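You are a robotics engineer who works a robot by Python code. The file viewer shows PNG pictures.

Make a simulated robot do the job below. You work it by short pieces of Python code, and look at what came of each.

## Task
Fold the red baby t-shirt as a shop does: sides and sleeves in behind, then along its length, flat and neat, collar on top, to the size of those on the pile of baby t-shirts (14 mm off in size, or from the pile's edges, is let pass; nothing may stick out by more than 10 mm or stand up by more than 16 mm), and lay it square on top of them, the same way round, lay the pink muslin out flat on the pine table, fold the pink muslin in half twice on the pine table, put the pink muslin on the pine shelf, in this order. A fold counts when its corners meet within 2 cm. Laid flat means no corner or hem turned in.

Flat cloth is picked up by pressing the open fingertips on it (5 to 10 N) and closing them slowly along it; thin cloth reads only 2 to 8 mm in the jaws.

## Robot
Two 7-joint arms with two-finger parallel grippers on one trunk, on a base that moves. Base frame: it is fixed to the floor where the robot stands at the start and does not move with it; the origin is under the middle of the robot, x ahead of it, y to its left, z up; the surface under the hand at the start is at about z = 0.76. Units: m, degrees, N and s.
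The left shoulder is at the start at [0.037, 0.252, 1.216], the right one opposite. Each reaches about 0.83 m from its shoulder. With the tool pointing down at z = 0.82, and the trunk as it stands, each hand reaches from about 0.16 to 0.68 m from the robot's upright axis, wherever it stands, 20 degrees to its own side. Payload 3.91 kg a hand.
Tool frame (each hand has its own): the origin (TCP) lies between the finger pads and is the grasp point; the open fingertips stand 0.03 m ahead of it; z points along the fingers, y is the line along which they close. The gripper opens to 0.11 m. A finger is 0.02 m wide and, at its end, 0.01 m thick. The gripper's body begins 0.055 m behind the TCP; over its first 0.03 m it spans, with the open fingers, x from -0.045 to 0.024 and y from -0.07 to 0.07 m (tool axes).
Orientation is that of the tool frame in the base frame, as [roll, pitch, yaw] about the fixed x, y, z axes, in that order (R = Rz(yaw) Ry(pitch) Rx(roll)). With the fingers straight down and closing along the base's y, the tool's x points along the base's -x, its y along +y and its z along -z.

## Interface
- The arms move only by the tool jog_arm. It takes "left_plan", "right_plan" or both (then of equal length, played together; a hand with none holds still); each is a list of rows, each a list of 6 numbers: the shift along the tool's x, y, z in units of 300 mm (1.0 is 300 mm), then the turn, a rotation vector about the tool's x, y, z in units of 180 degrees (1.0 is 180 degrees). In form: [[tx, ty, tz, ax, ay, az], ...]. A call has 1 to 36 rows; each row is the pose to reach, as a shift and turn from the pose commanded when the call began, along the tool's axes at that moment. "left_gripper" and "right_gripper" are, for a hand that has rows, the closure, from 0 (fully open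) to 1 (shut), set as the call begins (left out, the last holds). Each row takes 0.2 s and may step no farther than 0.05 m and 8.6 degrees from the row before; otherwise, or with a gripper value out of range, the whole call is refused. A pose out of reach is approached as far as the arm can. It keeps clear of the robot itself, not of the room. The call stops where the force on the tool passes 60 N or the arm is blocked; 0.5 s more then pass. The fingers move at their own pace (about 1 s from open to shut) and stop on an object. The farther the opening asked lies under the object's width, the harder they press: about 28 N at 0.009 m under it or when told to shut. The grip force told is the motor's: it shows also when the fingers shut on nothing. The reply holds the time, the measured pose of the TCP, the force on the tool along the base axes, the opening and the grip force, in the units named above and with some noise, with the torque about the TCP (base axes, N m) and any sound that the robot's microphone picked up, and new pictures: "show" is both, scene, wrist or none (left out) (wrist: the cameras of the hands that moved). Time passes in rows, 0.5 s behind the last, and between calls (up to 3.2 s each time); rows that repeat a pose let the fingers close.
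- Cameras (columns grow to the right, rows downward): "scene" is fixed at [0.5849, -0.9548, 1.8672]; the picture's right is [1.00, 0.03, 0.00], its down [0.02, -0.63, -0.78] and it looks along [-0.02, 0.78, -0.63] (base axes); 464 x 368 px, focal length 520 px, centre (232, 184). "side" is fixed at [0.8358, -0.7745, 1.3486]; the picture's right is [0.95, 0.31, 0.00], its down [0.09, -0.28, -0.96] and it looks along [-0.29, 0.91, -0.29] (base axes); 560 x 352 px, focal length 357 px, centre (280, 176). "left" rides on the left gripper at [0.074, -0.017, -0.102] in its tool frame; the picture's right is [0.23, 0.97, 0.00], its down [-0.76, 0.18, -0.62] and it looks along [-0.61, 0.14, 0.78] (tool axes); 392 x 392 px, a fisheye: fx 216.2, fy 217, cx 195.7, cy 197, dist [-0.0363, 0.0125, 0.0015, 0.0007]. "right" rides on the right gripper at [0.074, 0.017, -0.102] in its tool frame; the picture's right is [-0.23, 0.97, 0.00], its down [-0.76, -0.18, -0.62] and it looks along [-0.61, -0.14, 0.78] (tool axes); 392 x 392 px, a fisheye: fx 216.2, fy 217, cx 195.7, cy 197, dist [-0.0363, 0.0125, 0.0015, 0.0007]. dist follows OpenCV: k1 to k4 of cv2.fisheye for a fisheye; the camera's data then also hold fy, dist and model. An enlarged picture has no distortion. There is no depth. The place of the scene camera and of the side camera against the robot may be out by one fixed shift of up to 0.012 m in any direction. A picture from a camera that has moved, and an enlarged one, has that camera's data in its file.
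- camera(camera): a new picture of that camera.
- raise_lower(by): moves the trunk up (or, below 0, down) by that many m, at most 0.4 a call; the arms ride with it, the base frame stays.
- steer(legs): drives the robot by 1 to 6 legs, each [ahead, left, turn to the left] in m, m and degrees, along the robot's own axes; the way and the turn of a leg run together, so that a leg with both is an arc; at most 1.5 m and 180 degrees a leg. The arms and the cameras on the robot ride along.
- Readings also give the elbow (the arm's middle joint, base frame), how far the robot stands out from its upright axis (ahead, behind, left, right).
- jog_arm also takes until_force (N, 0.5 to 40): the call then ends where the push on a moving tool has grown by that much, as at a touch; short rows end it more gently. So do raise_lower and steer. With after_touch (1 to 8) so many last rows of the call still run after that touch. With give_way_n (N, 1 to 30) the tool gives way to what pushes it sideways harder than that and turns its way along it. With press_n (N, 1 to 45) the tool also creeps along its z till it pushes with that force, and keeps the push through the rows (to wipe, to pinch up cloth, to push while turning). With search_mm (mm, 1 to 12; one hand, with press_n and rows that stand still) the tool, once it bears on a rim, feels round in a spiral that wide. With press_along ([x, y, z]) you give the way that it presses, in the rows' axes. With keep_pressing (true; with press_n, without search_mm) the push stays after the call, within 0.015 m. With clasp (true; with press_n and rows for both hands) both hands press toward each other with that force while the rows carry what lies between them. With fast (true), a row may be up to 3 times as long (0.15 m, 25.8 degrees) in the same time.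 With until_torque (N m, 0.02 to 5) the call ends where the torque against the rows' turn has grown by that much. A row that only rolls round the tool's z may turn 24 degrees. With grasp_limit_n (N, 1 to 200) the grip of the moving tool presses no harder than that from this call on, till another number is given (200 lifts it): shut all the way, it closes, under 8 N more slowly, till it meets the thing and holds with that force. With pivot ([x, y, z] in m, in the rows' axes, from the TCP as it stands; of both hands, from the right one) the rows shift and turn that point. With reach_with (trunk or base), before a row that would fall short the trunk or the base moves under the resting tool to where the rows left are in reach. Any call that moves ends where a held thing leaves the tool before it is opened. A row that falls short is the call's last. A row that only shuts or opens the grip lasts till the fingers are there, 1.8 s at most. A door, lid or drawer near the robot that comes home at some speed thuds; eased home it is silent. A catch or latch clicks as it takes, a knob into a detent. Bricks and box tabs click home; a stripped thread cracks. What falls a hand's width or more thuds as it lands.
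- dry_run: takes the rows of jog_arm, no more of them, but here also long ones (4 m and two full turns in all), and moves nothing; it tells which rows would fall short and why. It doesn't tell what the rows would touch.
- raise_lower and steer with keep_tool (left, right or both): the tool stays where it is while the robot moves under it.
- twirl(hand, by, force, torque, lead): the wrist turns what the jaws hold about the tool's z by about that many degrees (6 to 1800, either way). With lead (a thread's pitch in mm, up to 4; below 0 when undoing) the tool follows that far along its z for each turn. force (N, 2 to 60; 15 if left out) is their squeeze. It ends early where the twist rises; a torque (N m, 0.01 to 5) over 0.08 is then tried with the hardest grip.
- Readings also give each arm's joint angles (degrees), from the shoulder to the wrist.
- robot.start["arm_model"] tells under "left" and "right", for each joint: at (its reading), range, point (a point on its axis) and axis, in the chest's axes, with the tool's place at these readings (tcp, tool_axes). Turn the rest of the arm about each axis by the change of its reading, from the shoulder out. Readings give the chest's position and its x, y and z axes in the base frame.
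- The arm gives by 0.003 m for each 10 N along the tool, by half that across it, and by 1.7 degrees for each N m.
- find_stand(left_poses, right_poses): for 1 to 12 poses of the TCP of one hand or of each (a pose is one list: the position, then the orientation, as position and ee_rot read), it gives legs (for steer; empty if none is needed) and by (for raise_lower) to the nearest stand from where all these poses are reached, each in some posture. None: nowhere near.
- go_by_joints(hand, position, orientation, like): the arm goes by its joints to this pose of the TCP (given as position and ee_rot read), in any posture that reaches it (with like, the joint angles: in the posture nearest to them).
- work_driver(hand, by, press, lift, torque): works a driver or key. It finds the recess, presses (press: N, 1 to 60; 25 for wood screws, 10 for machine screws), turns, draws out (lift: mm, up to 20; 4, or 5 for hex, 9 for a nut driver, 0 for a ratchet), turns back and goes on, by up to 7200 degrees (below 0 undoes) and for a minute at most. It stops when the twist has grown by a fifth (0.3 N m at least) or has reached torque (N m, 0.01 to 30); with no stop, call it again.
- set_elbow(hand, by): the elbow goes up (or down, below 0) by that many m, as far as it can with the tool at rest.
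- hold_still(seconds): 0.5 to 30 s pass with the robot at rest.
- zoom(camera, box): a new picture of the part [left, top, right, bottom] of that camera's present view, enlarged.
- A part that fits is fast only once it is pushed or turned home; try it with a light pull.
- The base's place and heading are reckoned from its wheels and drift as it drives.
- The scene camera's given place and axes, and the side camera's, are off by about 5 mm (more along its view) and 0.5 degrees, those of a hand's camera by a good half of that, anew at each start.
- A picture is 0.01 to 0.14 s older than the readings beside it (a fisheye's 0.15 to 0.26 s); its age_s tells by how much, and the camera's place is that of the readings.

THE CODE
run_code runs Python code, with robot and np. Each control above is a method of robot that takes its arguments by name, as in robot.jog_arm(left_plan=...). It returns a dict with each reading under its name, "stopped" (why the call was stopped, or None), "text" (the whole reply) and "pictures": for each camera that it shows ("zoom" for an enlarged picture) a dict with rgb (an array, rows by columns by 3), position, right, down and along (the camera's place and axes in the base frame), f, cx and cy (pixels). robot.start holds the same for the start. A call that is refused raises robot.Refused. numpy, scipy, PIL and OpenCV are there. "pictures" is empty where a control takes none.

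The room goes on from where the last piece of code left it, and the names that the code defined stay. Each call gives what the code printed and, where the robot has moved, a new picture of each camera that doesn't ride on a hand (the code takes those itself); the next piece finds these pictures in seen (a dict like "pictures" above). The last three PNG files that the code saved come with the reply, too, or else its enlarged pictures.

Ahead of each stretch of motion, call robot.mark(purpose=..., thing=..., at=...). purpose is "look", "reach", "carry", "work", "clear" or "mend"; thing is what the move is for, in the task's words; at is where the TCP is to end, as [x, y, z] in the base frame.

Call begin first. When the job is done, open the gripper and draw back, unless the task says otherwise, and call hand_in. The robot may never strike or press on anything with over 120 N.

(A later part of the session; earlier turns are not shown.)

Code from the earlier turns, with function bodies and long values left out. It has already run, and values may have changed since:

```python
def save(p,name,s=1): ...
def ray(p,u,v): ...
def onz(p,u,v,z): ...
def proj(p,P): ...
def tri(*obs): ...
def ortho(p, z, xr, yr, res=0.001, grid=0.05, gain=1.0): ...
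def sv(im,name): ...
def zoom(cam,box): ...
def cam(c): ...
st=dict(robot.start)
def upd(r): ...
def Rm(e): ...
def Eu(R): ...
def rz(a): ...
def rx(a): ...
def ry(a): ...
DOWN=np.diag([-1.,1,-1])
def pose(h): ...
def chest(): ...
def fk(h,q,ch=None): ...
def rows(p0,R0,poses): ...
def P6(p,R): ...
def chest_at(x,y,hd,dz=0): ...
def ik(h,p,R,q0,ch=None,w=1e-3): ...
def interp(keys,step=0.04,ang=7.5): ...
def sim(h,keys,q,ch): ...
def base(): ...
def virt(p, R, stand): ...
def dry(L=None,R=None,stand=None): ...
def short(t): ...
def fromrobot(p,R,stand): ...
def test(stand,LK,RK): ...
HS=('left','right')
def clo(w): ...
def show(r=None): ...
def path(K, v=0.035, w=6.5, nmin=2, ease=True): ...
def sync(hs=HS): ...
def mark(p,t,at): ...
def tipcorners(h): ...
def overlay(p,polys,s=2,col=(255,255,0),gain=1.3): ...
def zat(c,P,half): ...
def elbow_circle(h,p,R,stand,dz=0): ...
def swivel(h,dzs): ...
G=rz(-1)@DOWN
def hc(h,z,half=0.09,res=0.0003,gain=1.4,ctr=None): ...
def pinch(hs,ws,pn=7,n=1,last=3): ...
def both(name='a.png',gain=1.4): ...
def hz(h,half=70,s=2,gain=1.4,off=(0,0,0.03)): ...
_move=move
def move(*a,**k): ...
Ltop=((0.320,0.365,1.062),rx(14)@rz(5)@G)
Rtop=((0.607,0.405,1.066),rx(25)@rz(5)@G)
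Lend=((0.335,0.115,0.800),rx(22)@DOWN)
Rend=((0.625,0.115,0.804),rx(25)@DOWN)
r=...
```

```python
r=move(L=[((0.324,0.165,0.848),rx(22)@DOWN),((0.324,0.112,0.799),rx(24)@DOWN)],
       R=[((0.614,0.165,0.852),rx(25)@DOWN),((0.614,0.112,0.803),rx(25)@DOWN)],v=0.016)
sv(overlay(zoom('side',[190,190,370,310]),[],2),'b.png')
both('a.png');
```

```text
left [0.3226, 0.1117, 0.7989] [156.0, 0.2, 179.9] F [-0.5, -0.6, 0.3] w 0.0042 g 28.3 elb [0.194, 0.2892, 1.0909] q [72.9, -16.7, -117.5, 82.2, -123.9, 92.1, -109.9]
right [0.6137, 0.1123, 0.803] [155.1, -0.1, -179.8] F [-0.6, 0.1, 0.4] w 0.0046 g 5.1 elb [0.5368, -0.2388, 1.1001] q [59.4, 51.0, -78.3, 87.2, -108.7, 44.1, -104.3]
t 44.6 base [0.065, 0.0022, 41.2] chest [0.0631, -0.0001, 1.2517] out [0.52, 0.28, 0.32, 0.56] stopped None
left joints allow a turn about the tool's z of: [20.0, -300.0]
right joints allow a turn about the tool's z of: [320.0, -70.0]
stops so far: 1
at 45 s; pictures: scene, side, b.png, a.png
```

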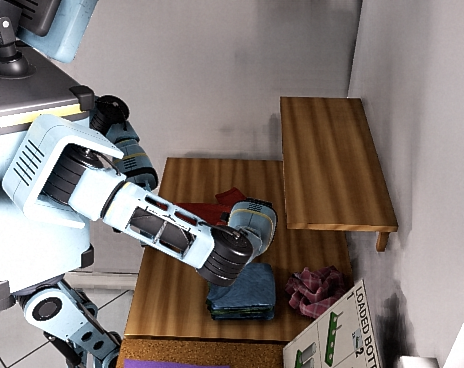

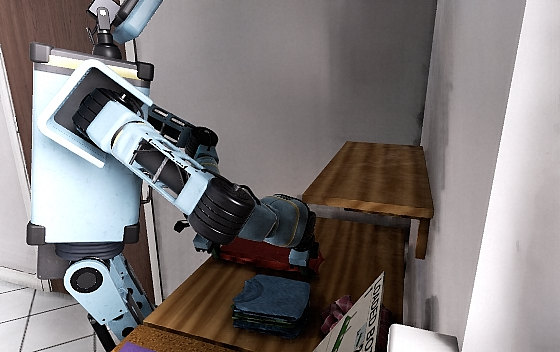

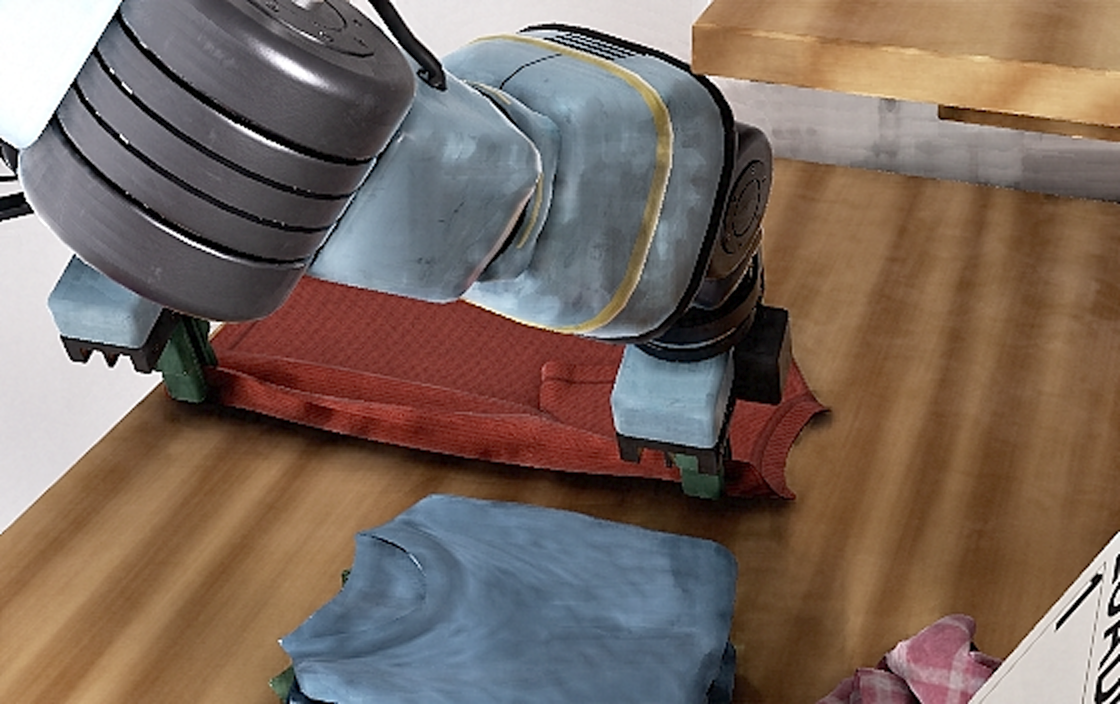

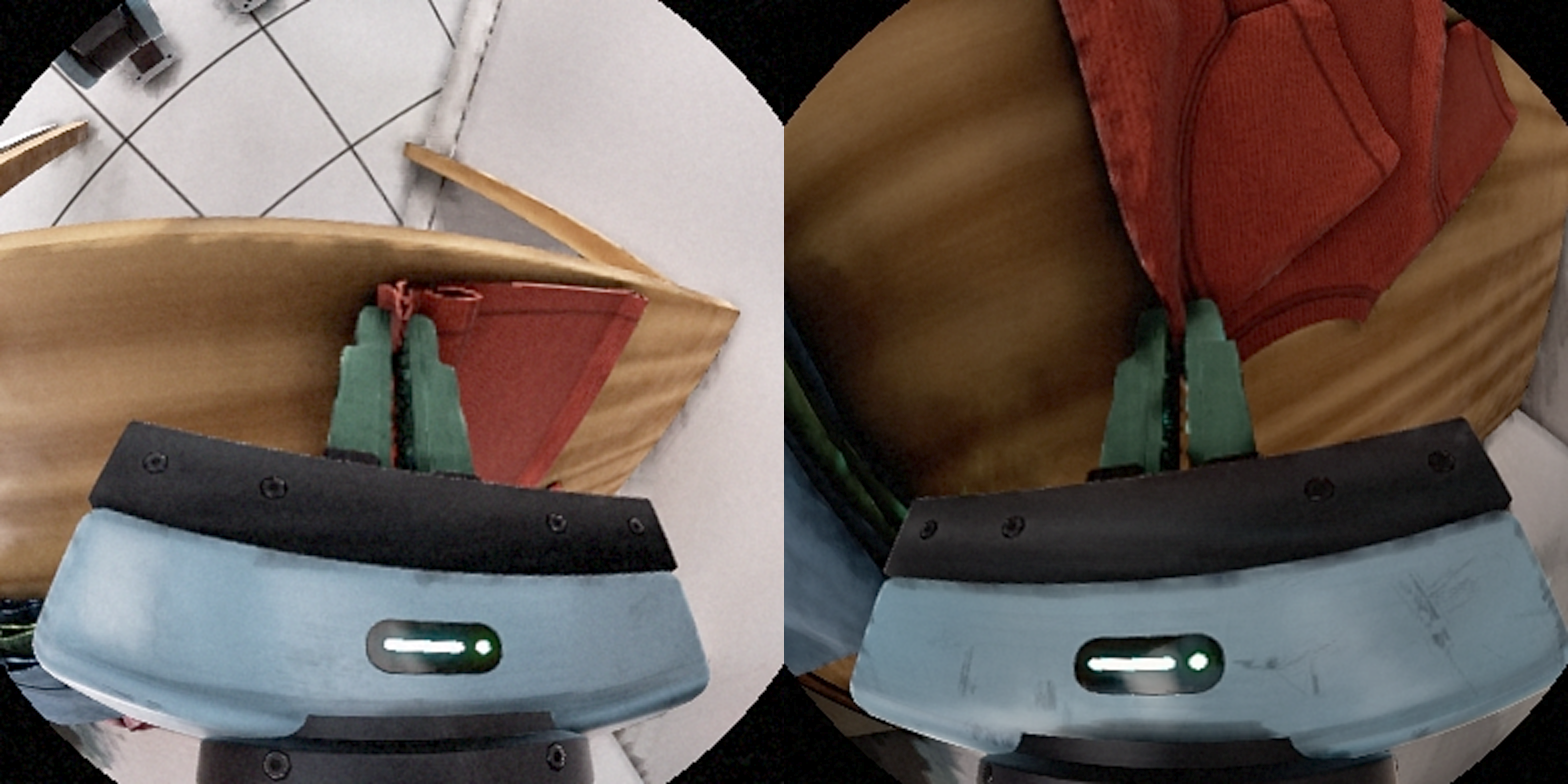

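```python
sv(np.hstack([hz('left',55),hz('right',70)]),'a.png')
print(short(dry(L=[((0.323,0.10,0.797),rx(24)@DOWN),((0.323,0.085,0.83),rx(20)@DOWN)],R=[((0.614,0.10,0.801),rx(25)@DOWN),((0.614,0.085,0.835),rx(20)@DOWN)])))
```

```text
every row is in reach
at 45 s; pictures: scene, side, a.png
```

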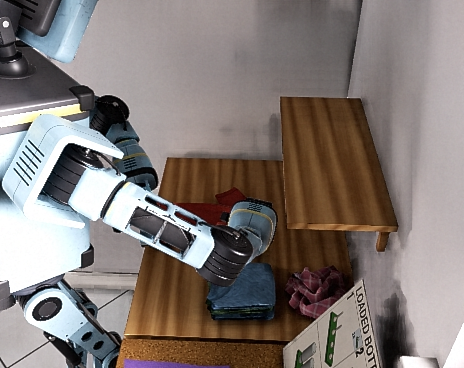

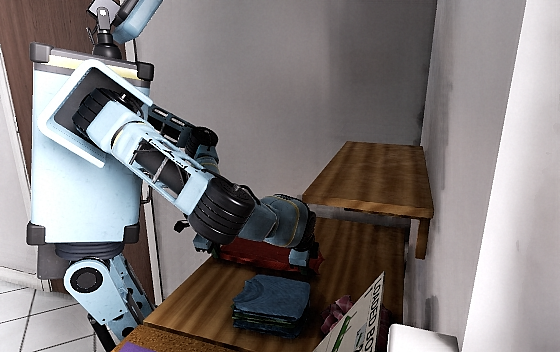

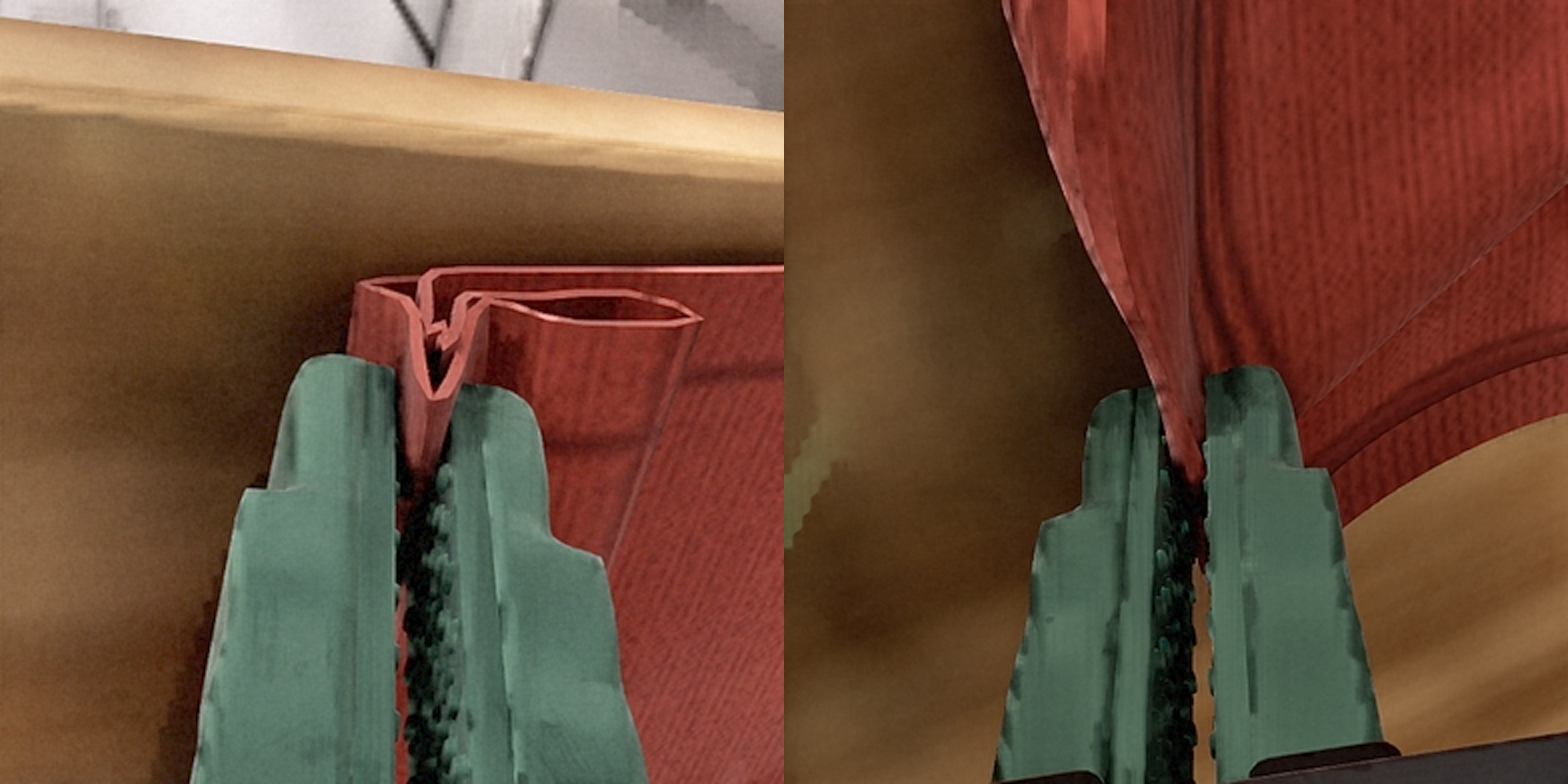

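```python
r=move(L=[((0.323,0.099,0.800),rx(24)@DOWN)],R=[((0.614,0.100,0.804),rx(25)@DOWN)],v=0.006,quiet=True)
a=np.hstack([hz('left',55),hz('right',70)])
mark('clear','red baby t-shirt',(0.323,0.09,0.84))
r=move(L=[((0.323,0.097,0.802),rx(24)@DOWN)],R=[((0.614,0.098,0.806),rx(25)@DOWN)],gl=0.04,gr=0.04,nmin=2,check=False,quiet=True)
b=np.hstack([hz('left',55),hz('right',70)])
sv(a,'a.png');sv(b,'b.png');show(r)
```

```text
left [0.3229, 0.0971, 0.802] [156.1, 0.2, -180.0] F [-0.5, -0.5, 0.0] w 0.0403 g 0.0 elb [0.186, 0.28, 1.071] q [68.3, -16.7, -113.0, 81.3, -128.9, 96.8, -111.9]
right [0.6147, 0.098, 0.8067] [154.6, -0.1, 179.6] F [0.0, 0.0, 0.1] w 0.0395 g 0.1 elb [0.5361, -0.2542, 1.1051] q [58.7, 53.7, -77.9, 89.7, -108.6, 43.2, -103.9]
t 47.2 base [0.065, 0.0022, 41.2] chest [0.0634, 0.0001, 1.2512] out [0.51, 0.28, 0.32, 0.58] stopped None
left joints allow a turn about the tool's z of: [0.0, -120.0]
right joints allow a turn about the tool's z of: [320.0, -70.0]
stops so far: 1
at 47 s; pictures: scene, side, a.png, b.png
```

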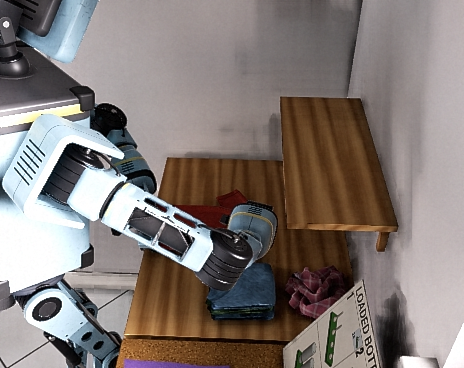

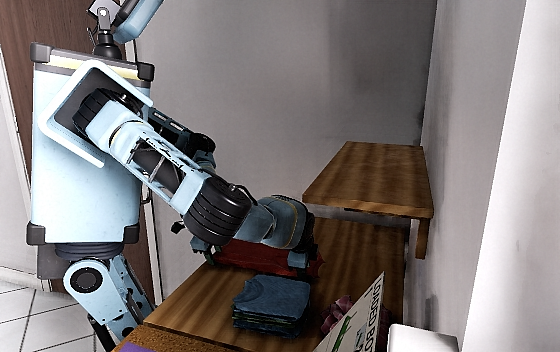

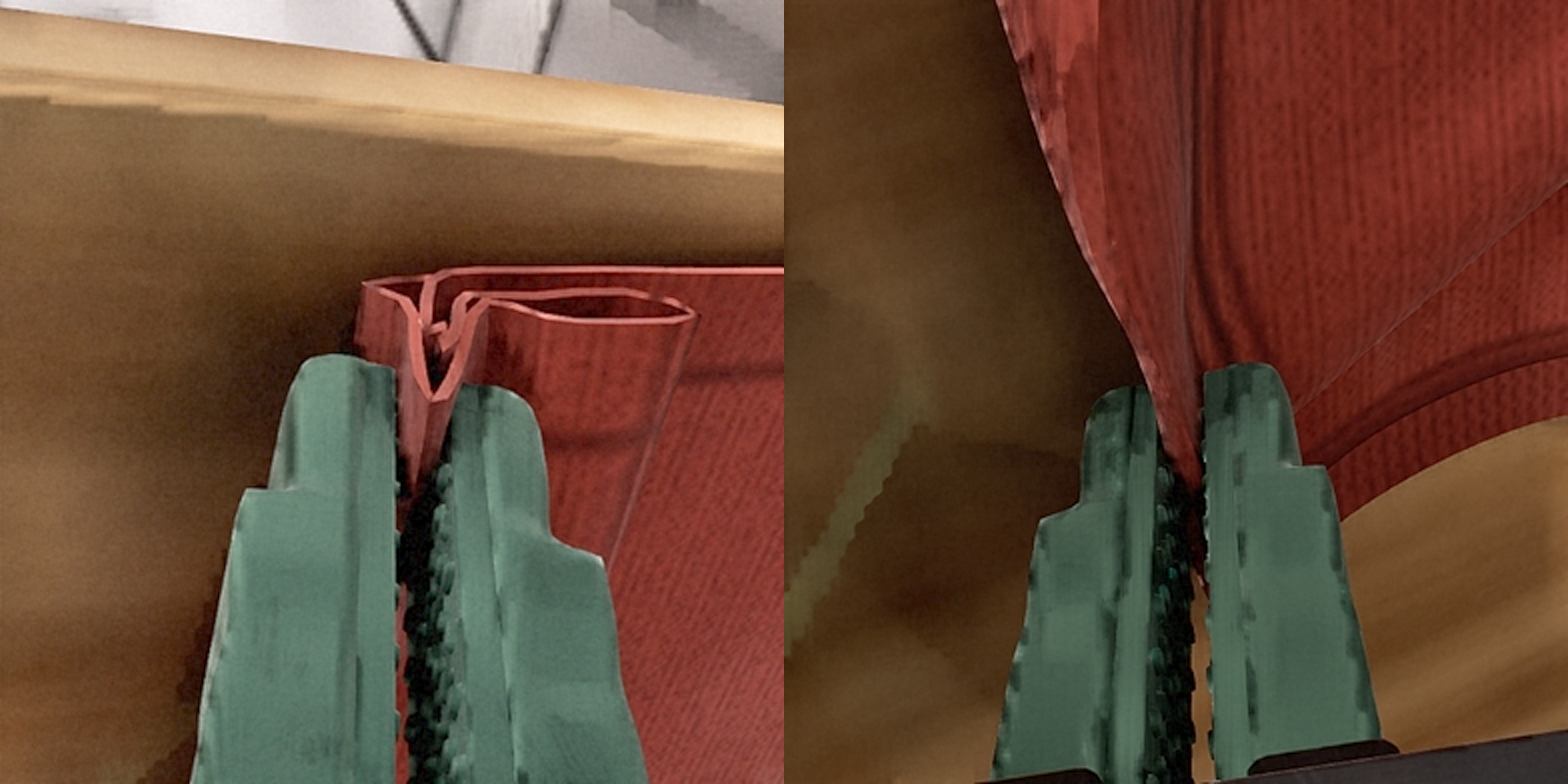

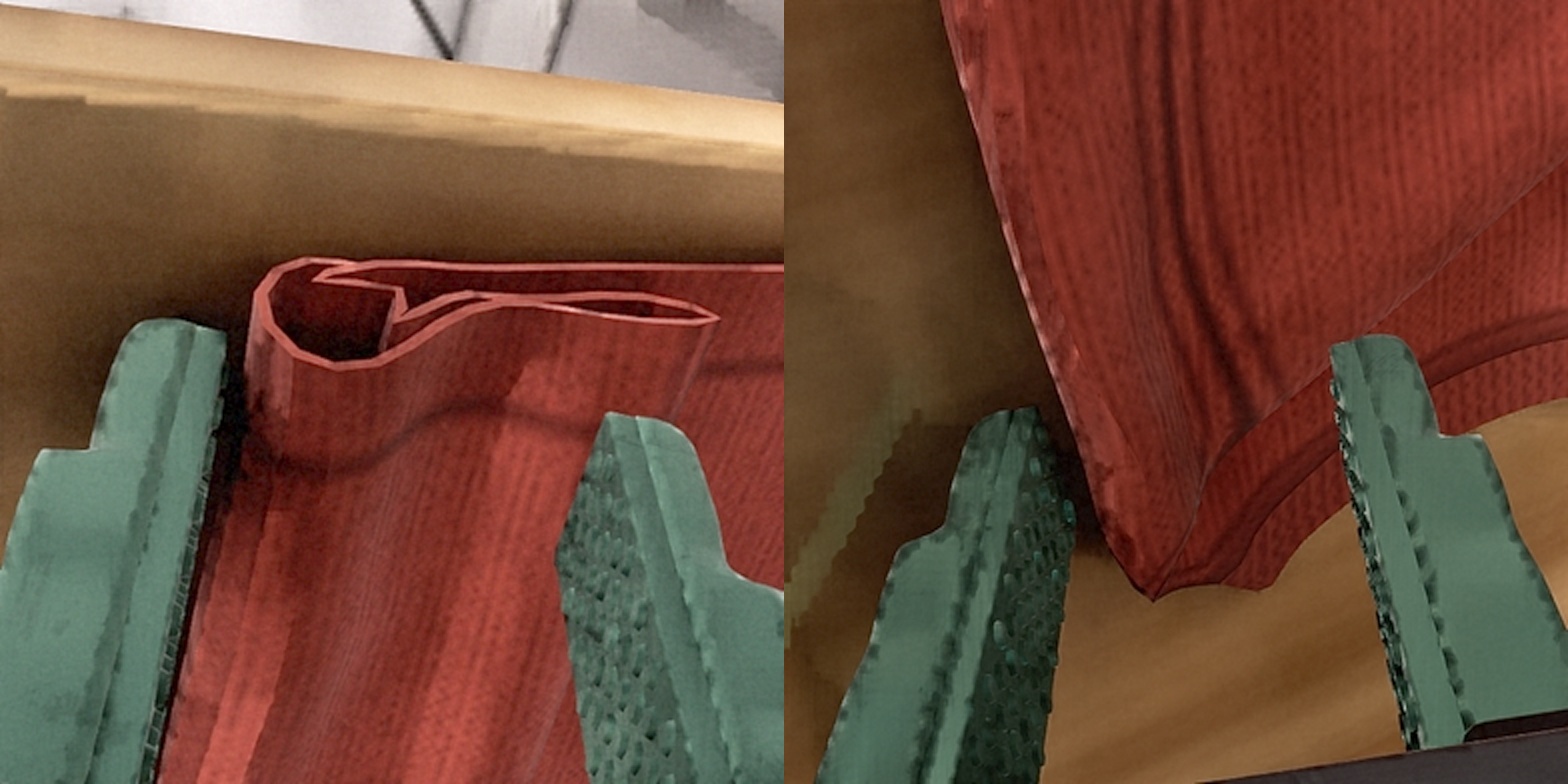

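```python
mark('reach','red baby t-shirt',(0.325,0.30,0.79))
r=move(L=[((0.323,0.098,0.835),rx(20)@DOWN),((0.335,0.24,0.925),DOWN)],R=[((0.612,0.098,0.84),rx(20)@DOWN),((0.55,0.26,0.93),DOWN)],v=0.035)
pl=cam('left');pr=cam('right')
sv(np.hstack([ortho(pl,0.761,(0.28,0.68),(0.04,0.44),0.0005,0.02,gain=1.3),ortho(pr,0.765,(0.28,0.68),(0.04,0.44),0.0005,0.02,gain=1.6)]),'a.png')
sv(overlay(zoom('side',[195,200,355,300]),[],2),'b.png')
```

```text
left [0.3358, 0.2404, 0.9252] [-179.8, -0.3, 179.6] F [0.1, -0.3, 0.2] w 0.0403 g 0.1 elb [0.1069, 0.447, 1.129] q [79.5, 14.7, -89.8, 102.9, -110.7, 89.5, -133.3]
right [0.5493, 0.2605, 0.9291] [-179.9, 0.1, -179.9] F [0.1, -0.1, -0.1] w 0.0395 g 0.1 elb [0.535, -0.0462, 1.1459] q [81.3, 21.4, -80.8, 73.8, -107.9, 86.8, -87.3]
t 49.5 base [0.065, 0.0022, 41.2] chest [0.0635, 0.0, 1.2513] out [0.59, 0.28, 0.36, 0.42] stopped None
left joints allow a turn about the tool's z of: [40.0, -320.0]
right joints allow a turn about the tool's z of: [280.0, -80.0]
stops so far: 1
at 49 s; pictures: scene, side, a.png, b.png
```

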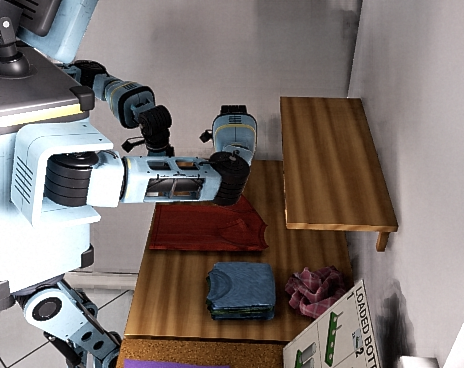

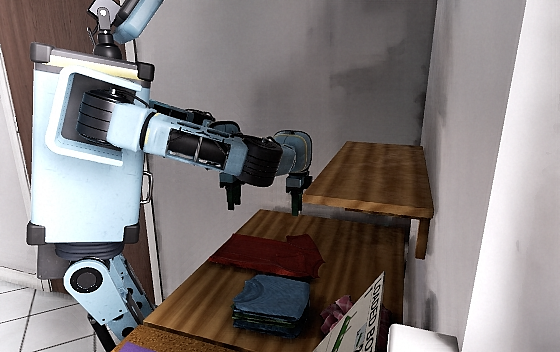

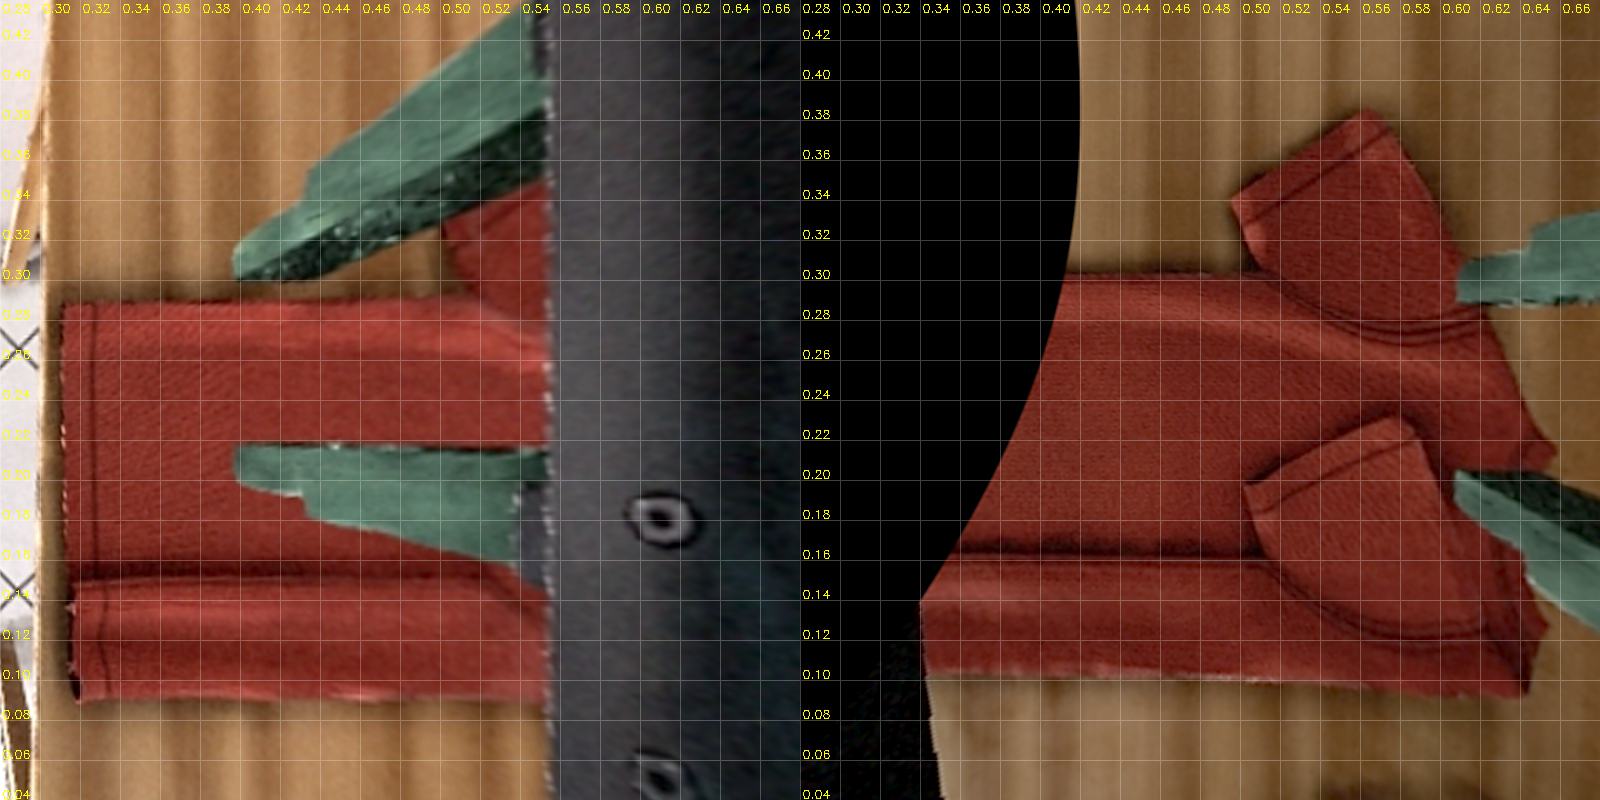

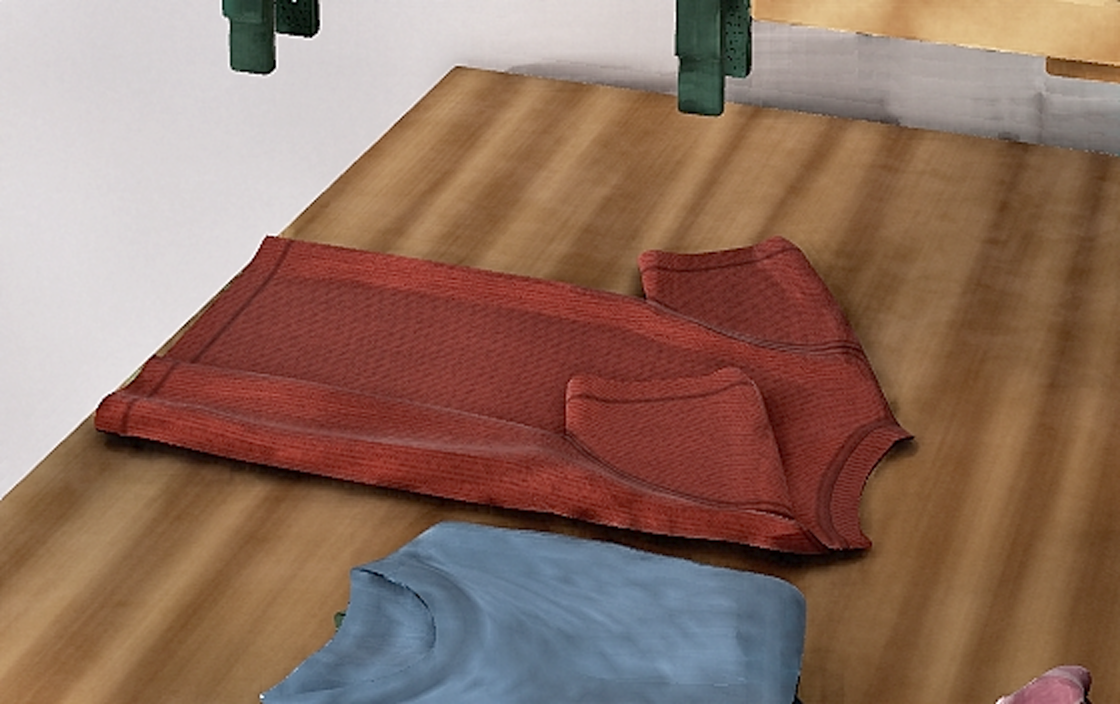

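```python
r=upd(robot.raise_lower(by=-0.095)); sync(); print(st['left_elbow'],st['right_elbow'],st['left_position'],st['right_position'])
r=move(L=[((0.327,0.277,0.807),DOWN)],R=[((0.550,0.368,0.812),DOWN)],gl=0.030,gr=0.036,v=0.03)
sv(np.hstack([hc('left',0.762,0.07,0.00025),hc('right',0.766,0.07,0.00025,gain=1.6)]),'a.png')
sv(overlay(zoom('side',[195,200,355,300]),[],2),'b.png')
```

```text
[0.1431, 0.4811, 1.032] [0.581, -0.0471, 1.0371] [0.3355, 0.2399, 0.8308] [0.5499, 0.2604, 0.8355]
left [0.3273, 0.277, 0.8056] [179.9, -0.4, 179.9] F [0.1, 0.2, 0.3] w 0.0301 g 0.1 elb [0.116, 0.498, 1.0269] q [95.5, 20.3, -94.6, 111.3, -112.1, 86.6, -128.8]
right [0.5495, 0.3685, 0.8103] [-179.6, 0.2, -179.9] F [-0.4, -0.3, -0.3] w 0.0357 g 0.1 elb [0.5178, 0.0652, 1.04] q [97.5, 4.8, -81.4, 53.6, -109.2, 84.8, -90.6]
t 52.8 base [0.065, 0.0022, 41.2] chest [0.1001, 0.0324, 1.1519] out [0.66, 0.29, 0.4, 0.32] stopped None
left joints allow a turn about the tool's z of: [50.0, -320.0]
right joints allow a turn about the tool's z of: [270.0, -80.0]
stops so far: 1
at 53 s; pictures: scene, side, a.png, b.png
```

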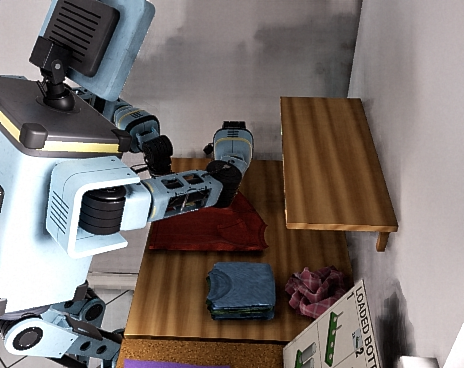

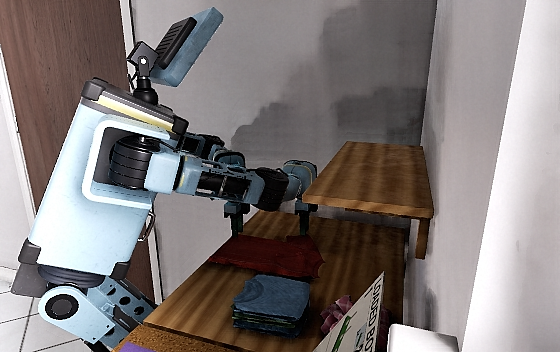

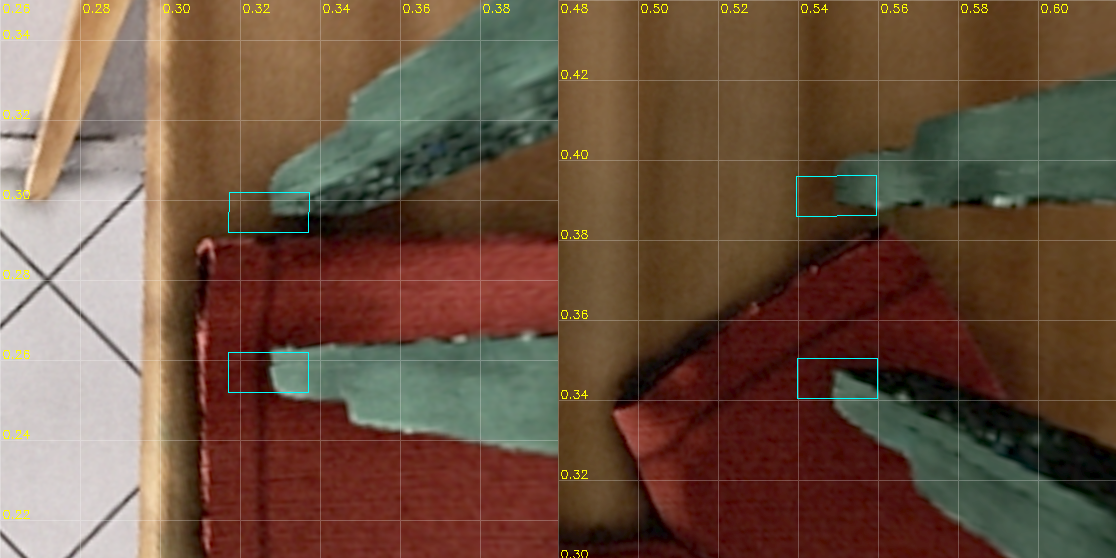

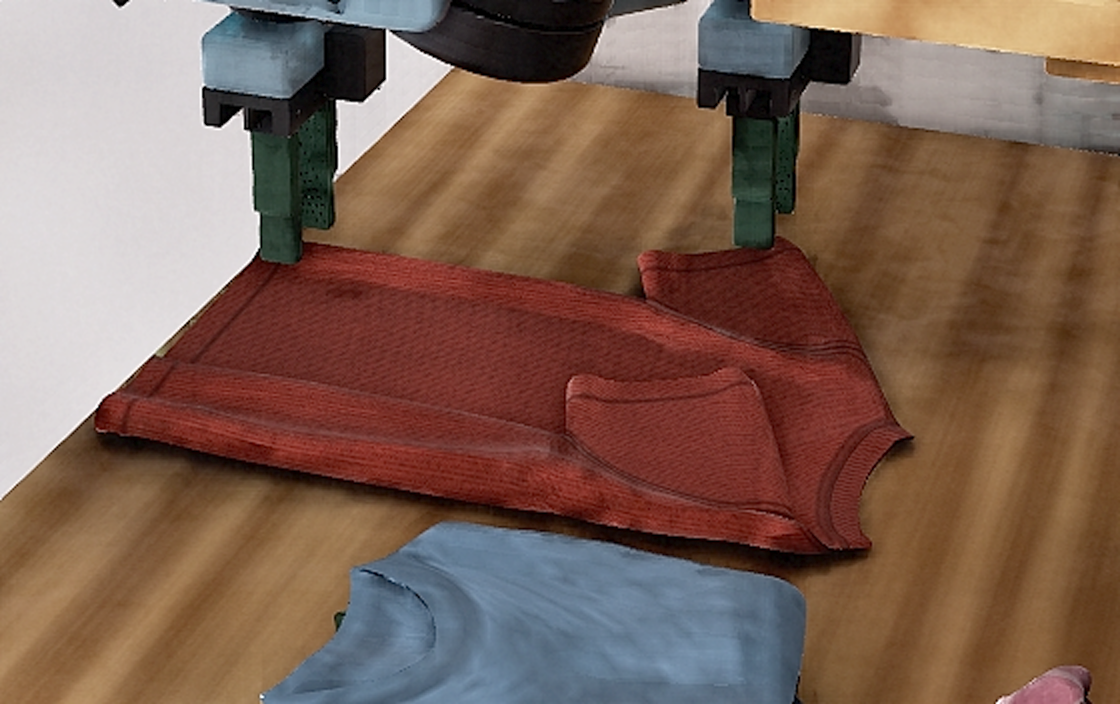

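```python
r=move(L=[((0.322,0.279,0.795),DOWN)],R=[((0.551,0.368,0.799),DOWN)],v=0.006,hold=5,press_n=7,ease=False,quiet=True)
print(st['left_position'],st['left_contact_force'],st['right_position'],st['right_contact_force'])
mark('work','red baby t-shirt',pose('left')[0])
pinch(HS,[0.018,0.0],last=1)
sv(np.hstack([hz('left',55),hz('right',70)]),'a.png')
sv(overlay(zoom('side',[195,200,355,300]),[],2),'b.png')
```

```text
[0.3221, 0.2789, 0.7914] [1.7, -0.6, 5.8] [0.5505, 0.3676, 0.7945] [0.7, -0.7, 6.1]
0.018 [(0.7915, [0.2, -0.1, 7.1], 0.0154, 0.1), (0.7946, [-0.9, -1.7, 7.5], 0.0182, 1.1)] 55.5 None
0.0 [(0.7915, [0.2, -1.0, 6.6], 0.0032, 27.4), (0.7947, [-0.6, -1.6, 7.8], 0.0028, 13.1)] 60.8 None
at 61 s; pictures: scene, side, a.png, b.png
```

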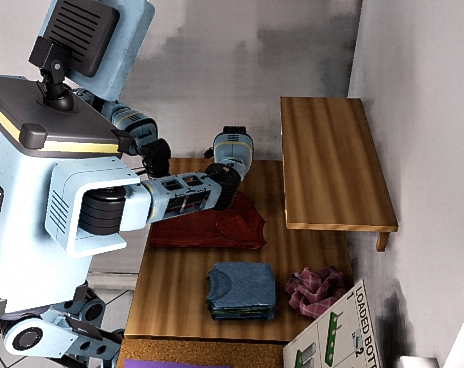

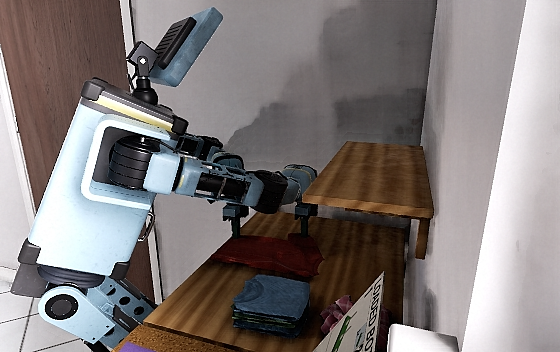

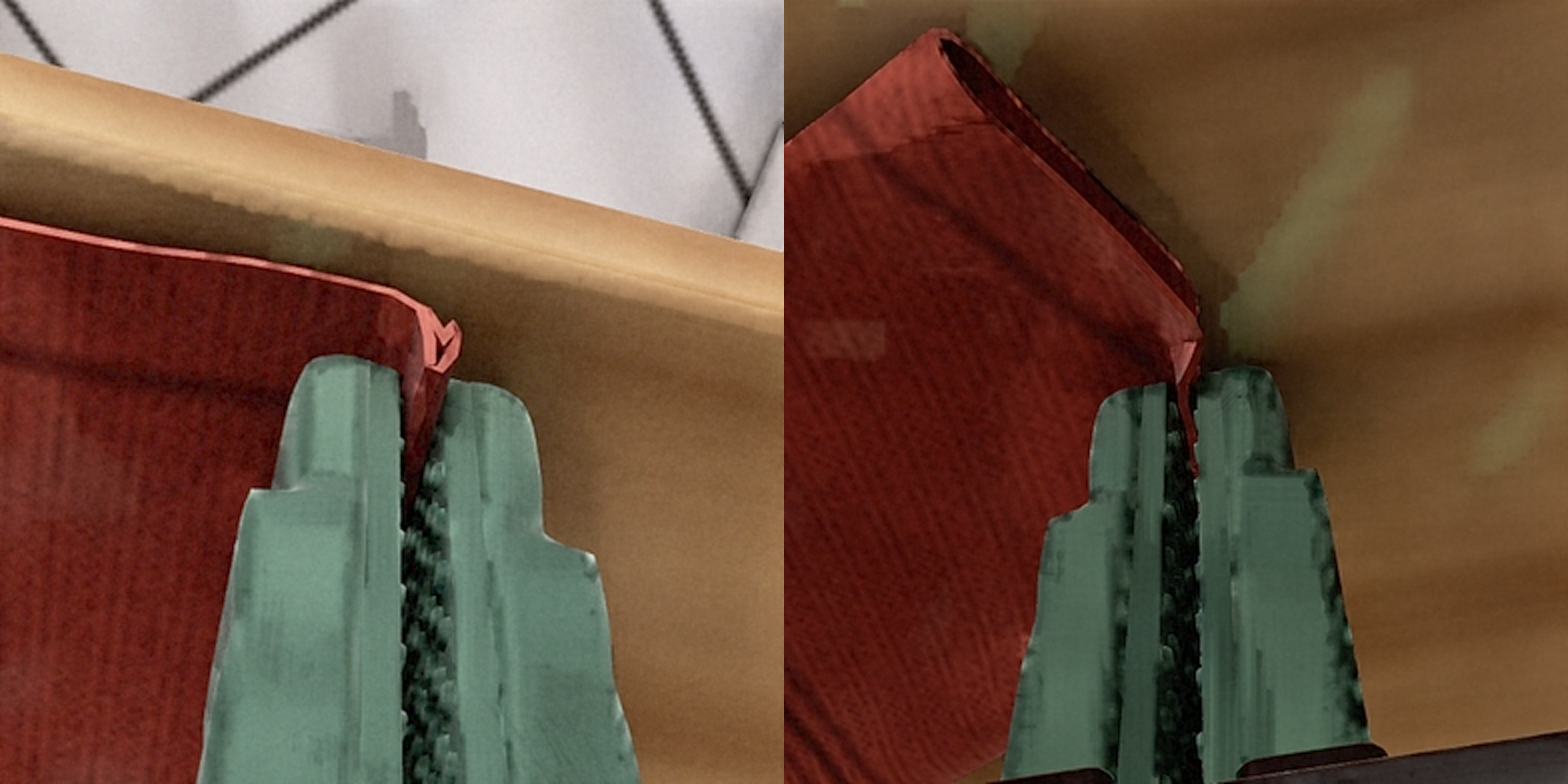

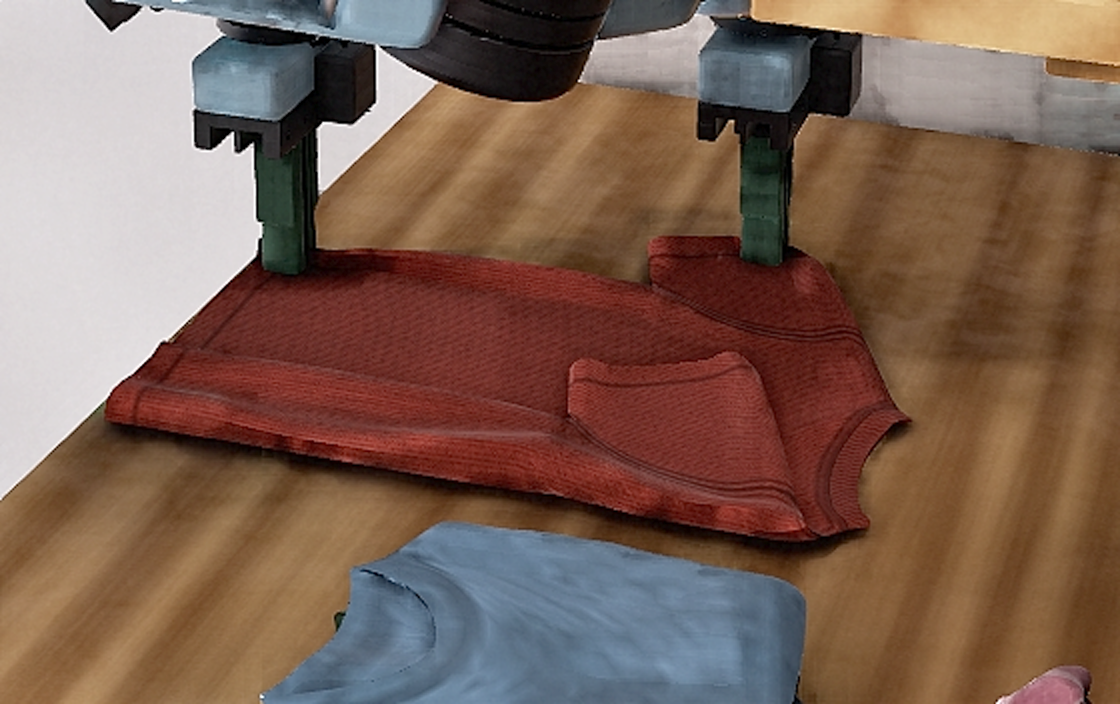

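```python
pl=cam('left');pr=cam('right')
sv(np.hstack([ortho(pl,0.766,(0.28,0.48),(0.06,0.42),0.0005,0.02,gain=1.3),ortho(pr,0.770,(0.40,0.68),(0.06,0.42),0.0005,0.02,gain=1.6)]),'a.png')
zs=zoom('scene',[140,170,290,270]); zd=zoom('side',[195,200,355,300])
sv(np.hstack([ortho(zs,0.756,(0.28,0.68),(0.06,0.42),0.0005,0.02,gain=1.5),ortho(zd,0.756,(0.28,0.68),(0.06,0.42),0.0005,0.02,gain=1.3)]),'b.png')
```

```text
at 61 s; pictures: a.png, b.png
```

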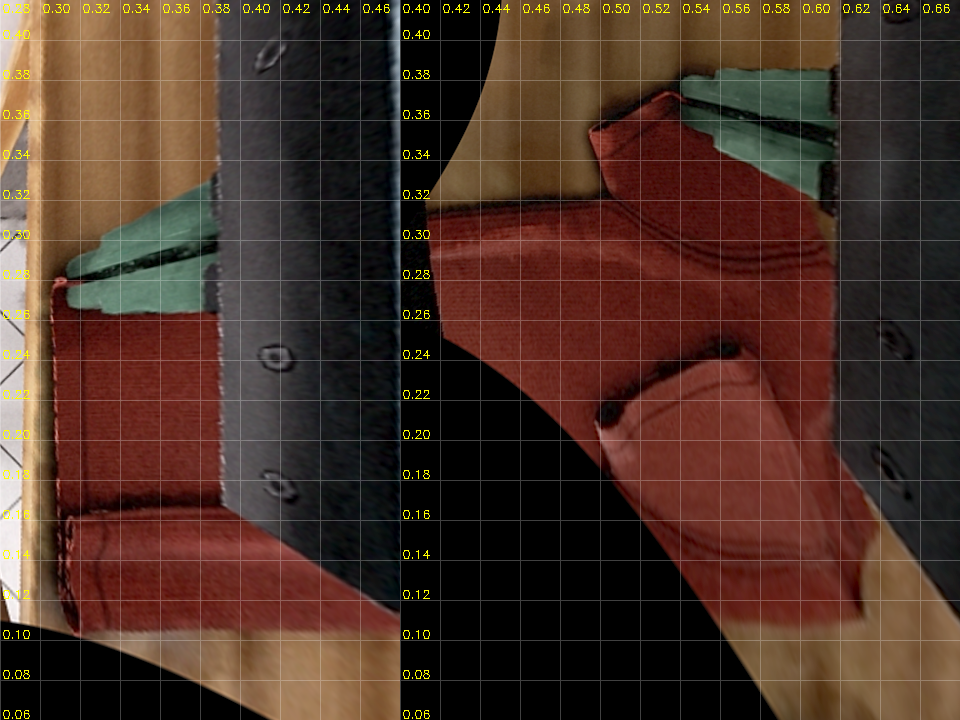

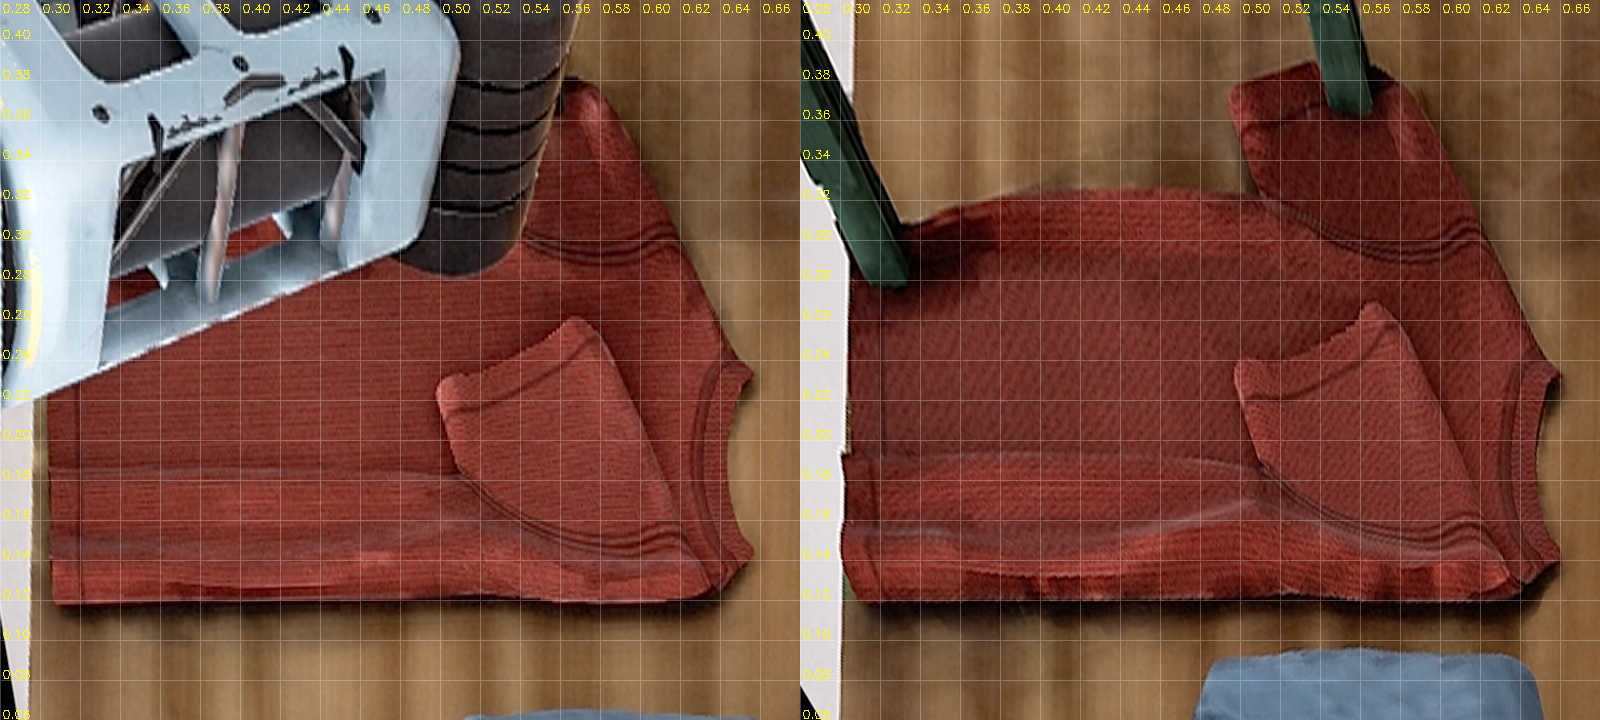

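```python
def tip(x,y,z,R): return (np.array([x,y,z])-0.03*R[:,2],R)
def T(a): return rx(a)@DOWN
zl,zr=0.7615,0.7647
mark('work','red baby t-shirt',(0.322,0.225,0.80))
r=move(L=[tip(0.322,0.273,zl+0.016,T(4)),tip(0.322,0.259,zl+0.025,T(12)),tip(0.322,0.245,zl+0.022,T(21)),tip(0.322,0.238,zl+0.016,T(27))],
       R=[tip(0.551,0.337,zr+0.066,T(4)),tip(0.552,0.265,zr+0.096,T(12)),tip(0.553,0.200,zr+0.070,T(21)),tip(0.553,0.170,zr+0.024,T(27))],v=0.016)
sv(np.hstack([hz('left',70),hz('right',110)]),'a.png')
zs=zoom('scene',[140,170,290,270]); zd=zoom('side',[195,200,355,300])
sv(overlay(zd,[],2),'b.png')
pl=cam('left');pr=cam('right')
sv(np.hstack([ortho(pl,0.766,(0.28,0.48),(0.06,0.36),0.0005,0.02,gain=1.3),ortho(pr,0.770,(0.40,0.68),(0.06,0.36),0.0005,0.02,gain=1.6)]),'c.png')
```

```text
left [0.3224, 0.2255, 0.8015] [152.8, 0.0, 179.9] F [-0.5, -0.8, -0.1] w 0.0032 g 28.2 elb [0.2209, 0.412, 1.0731] q [106.1, -3.3, -113.3, 108.5, -114.3, 98.6, -104.2]
right [0.5544, 0.1564, 0.8118] [153.0, -0.2, -179.9] F [-0.4, 0.0, 0.1] w 0.0024 g 13.0 elb [0.58, -0.2338, 1.026] q [79.2, 57.4, -75.0, 117.3, -119.9, 57.5, -78.5]
t 65.2 base [0.065, 0.0022, 41.2] chest [0.1002, 0.0324, 1.1513] out [0.5, 0.29, 0.31, 0.59] stopped None
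left joints allow a turn about the tool's z of: [70.0, -280.0]
right joints allow a turn about the tool's z of: [310.0, -100.0]
stops so far: 1
at 65 s; pictures: scene, side, a.png, b.png, c.png
```

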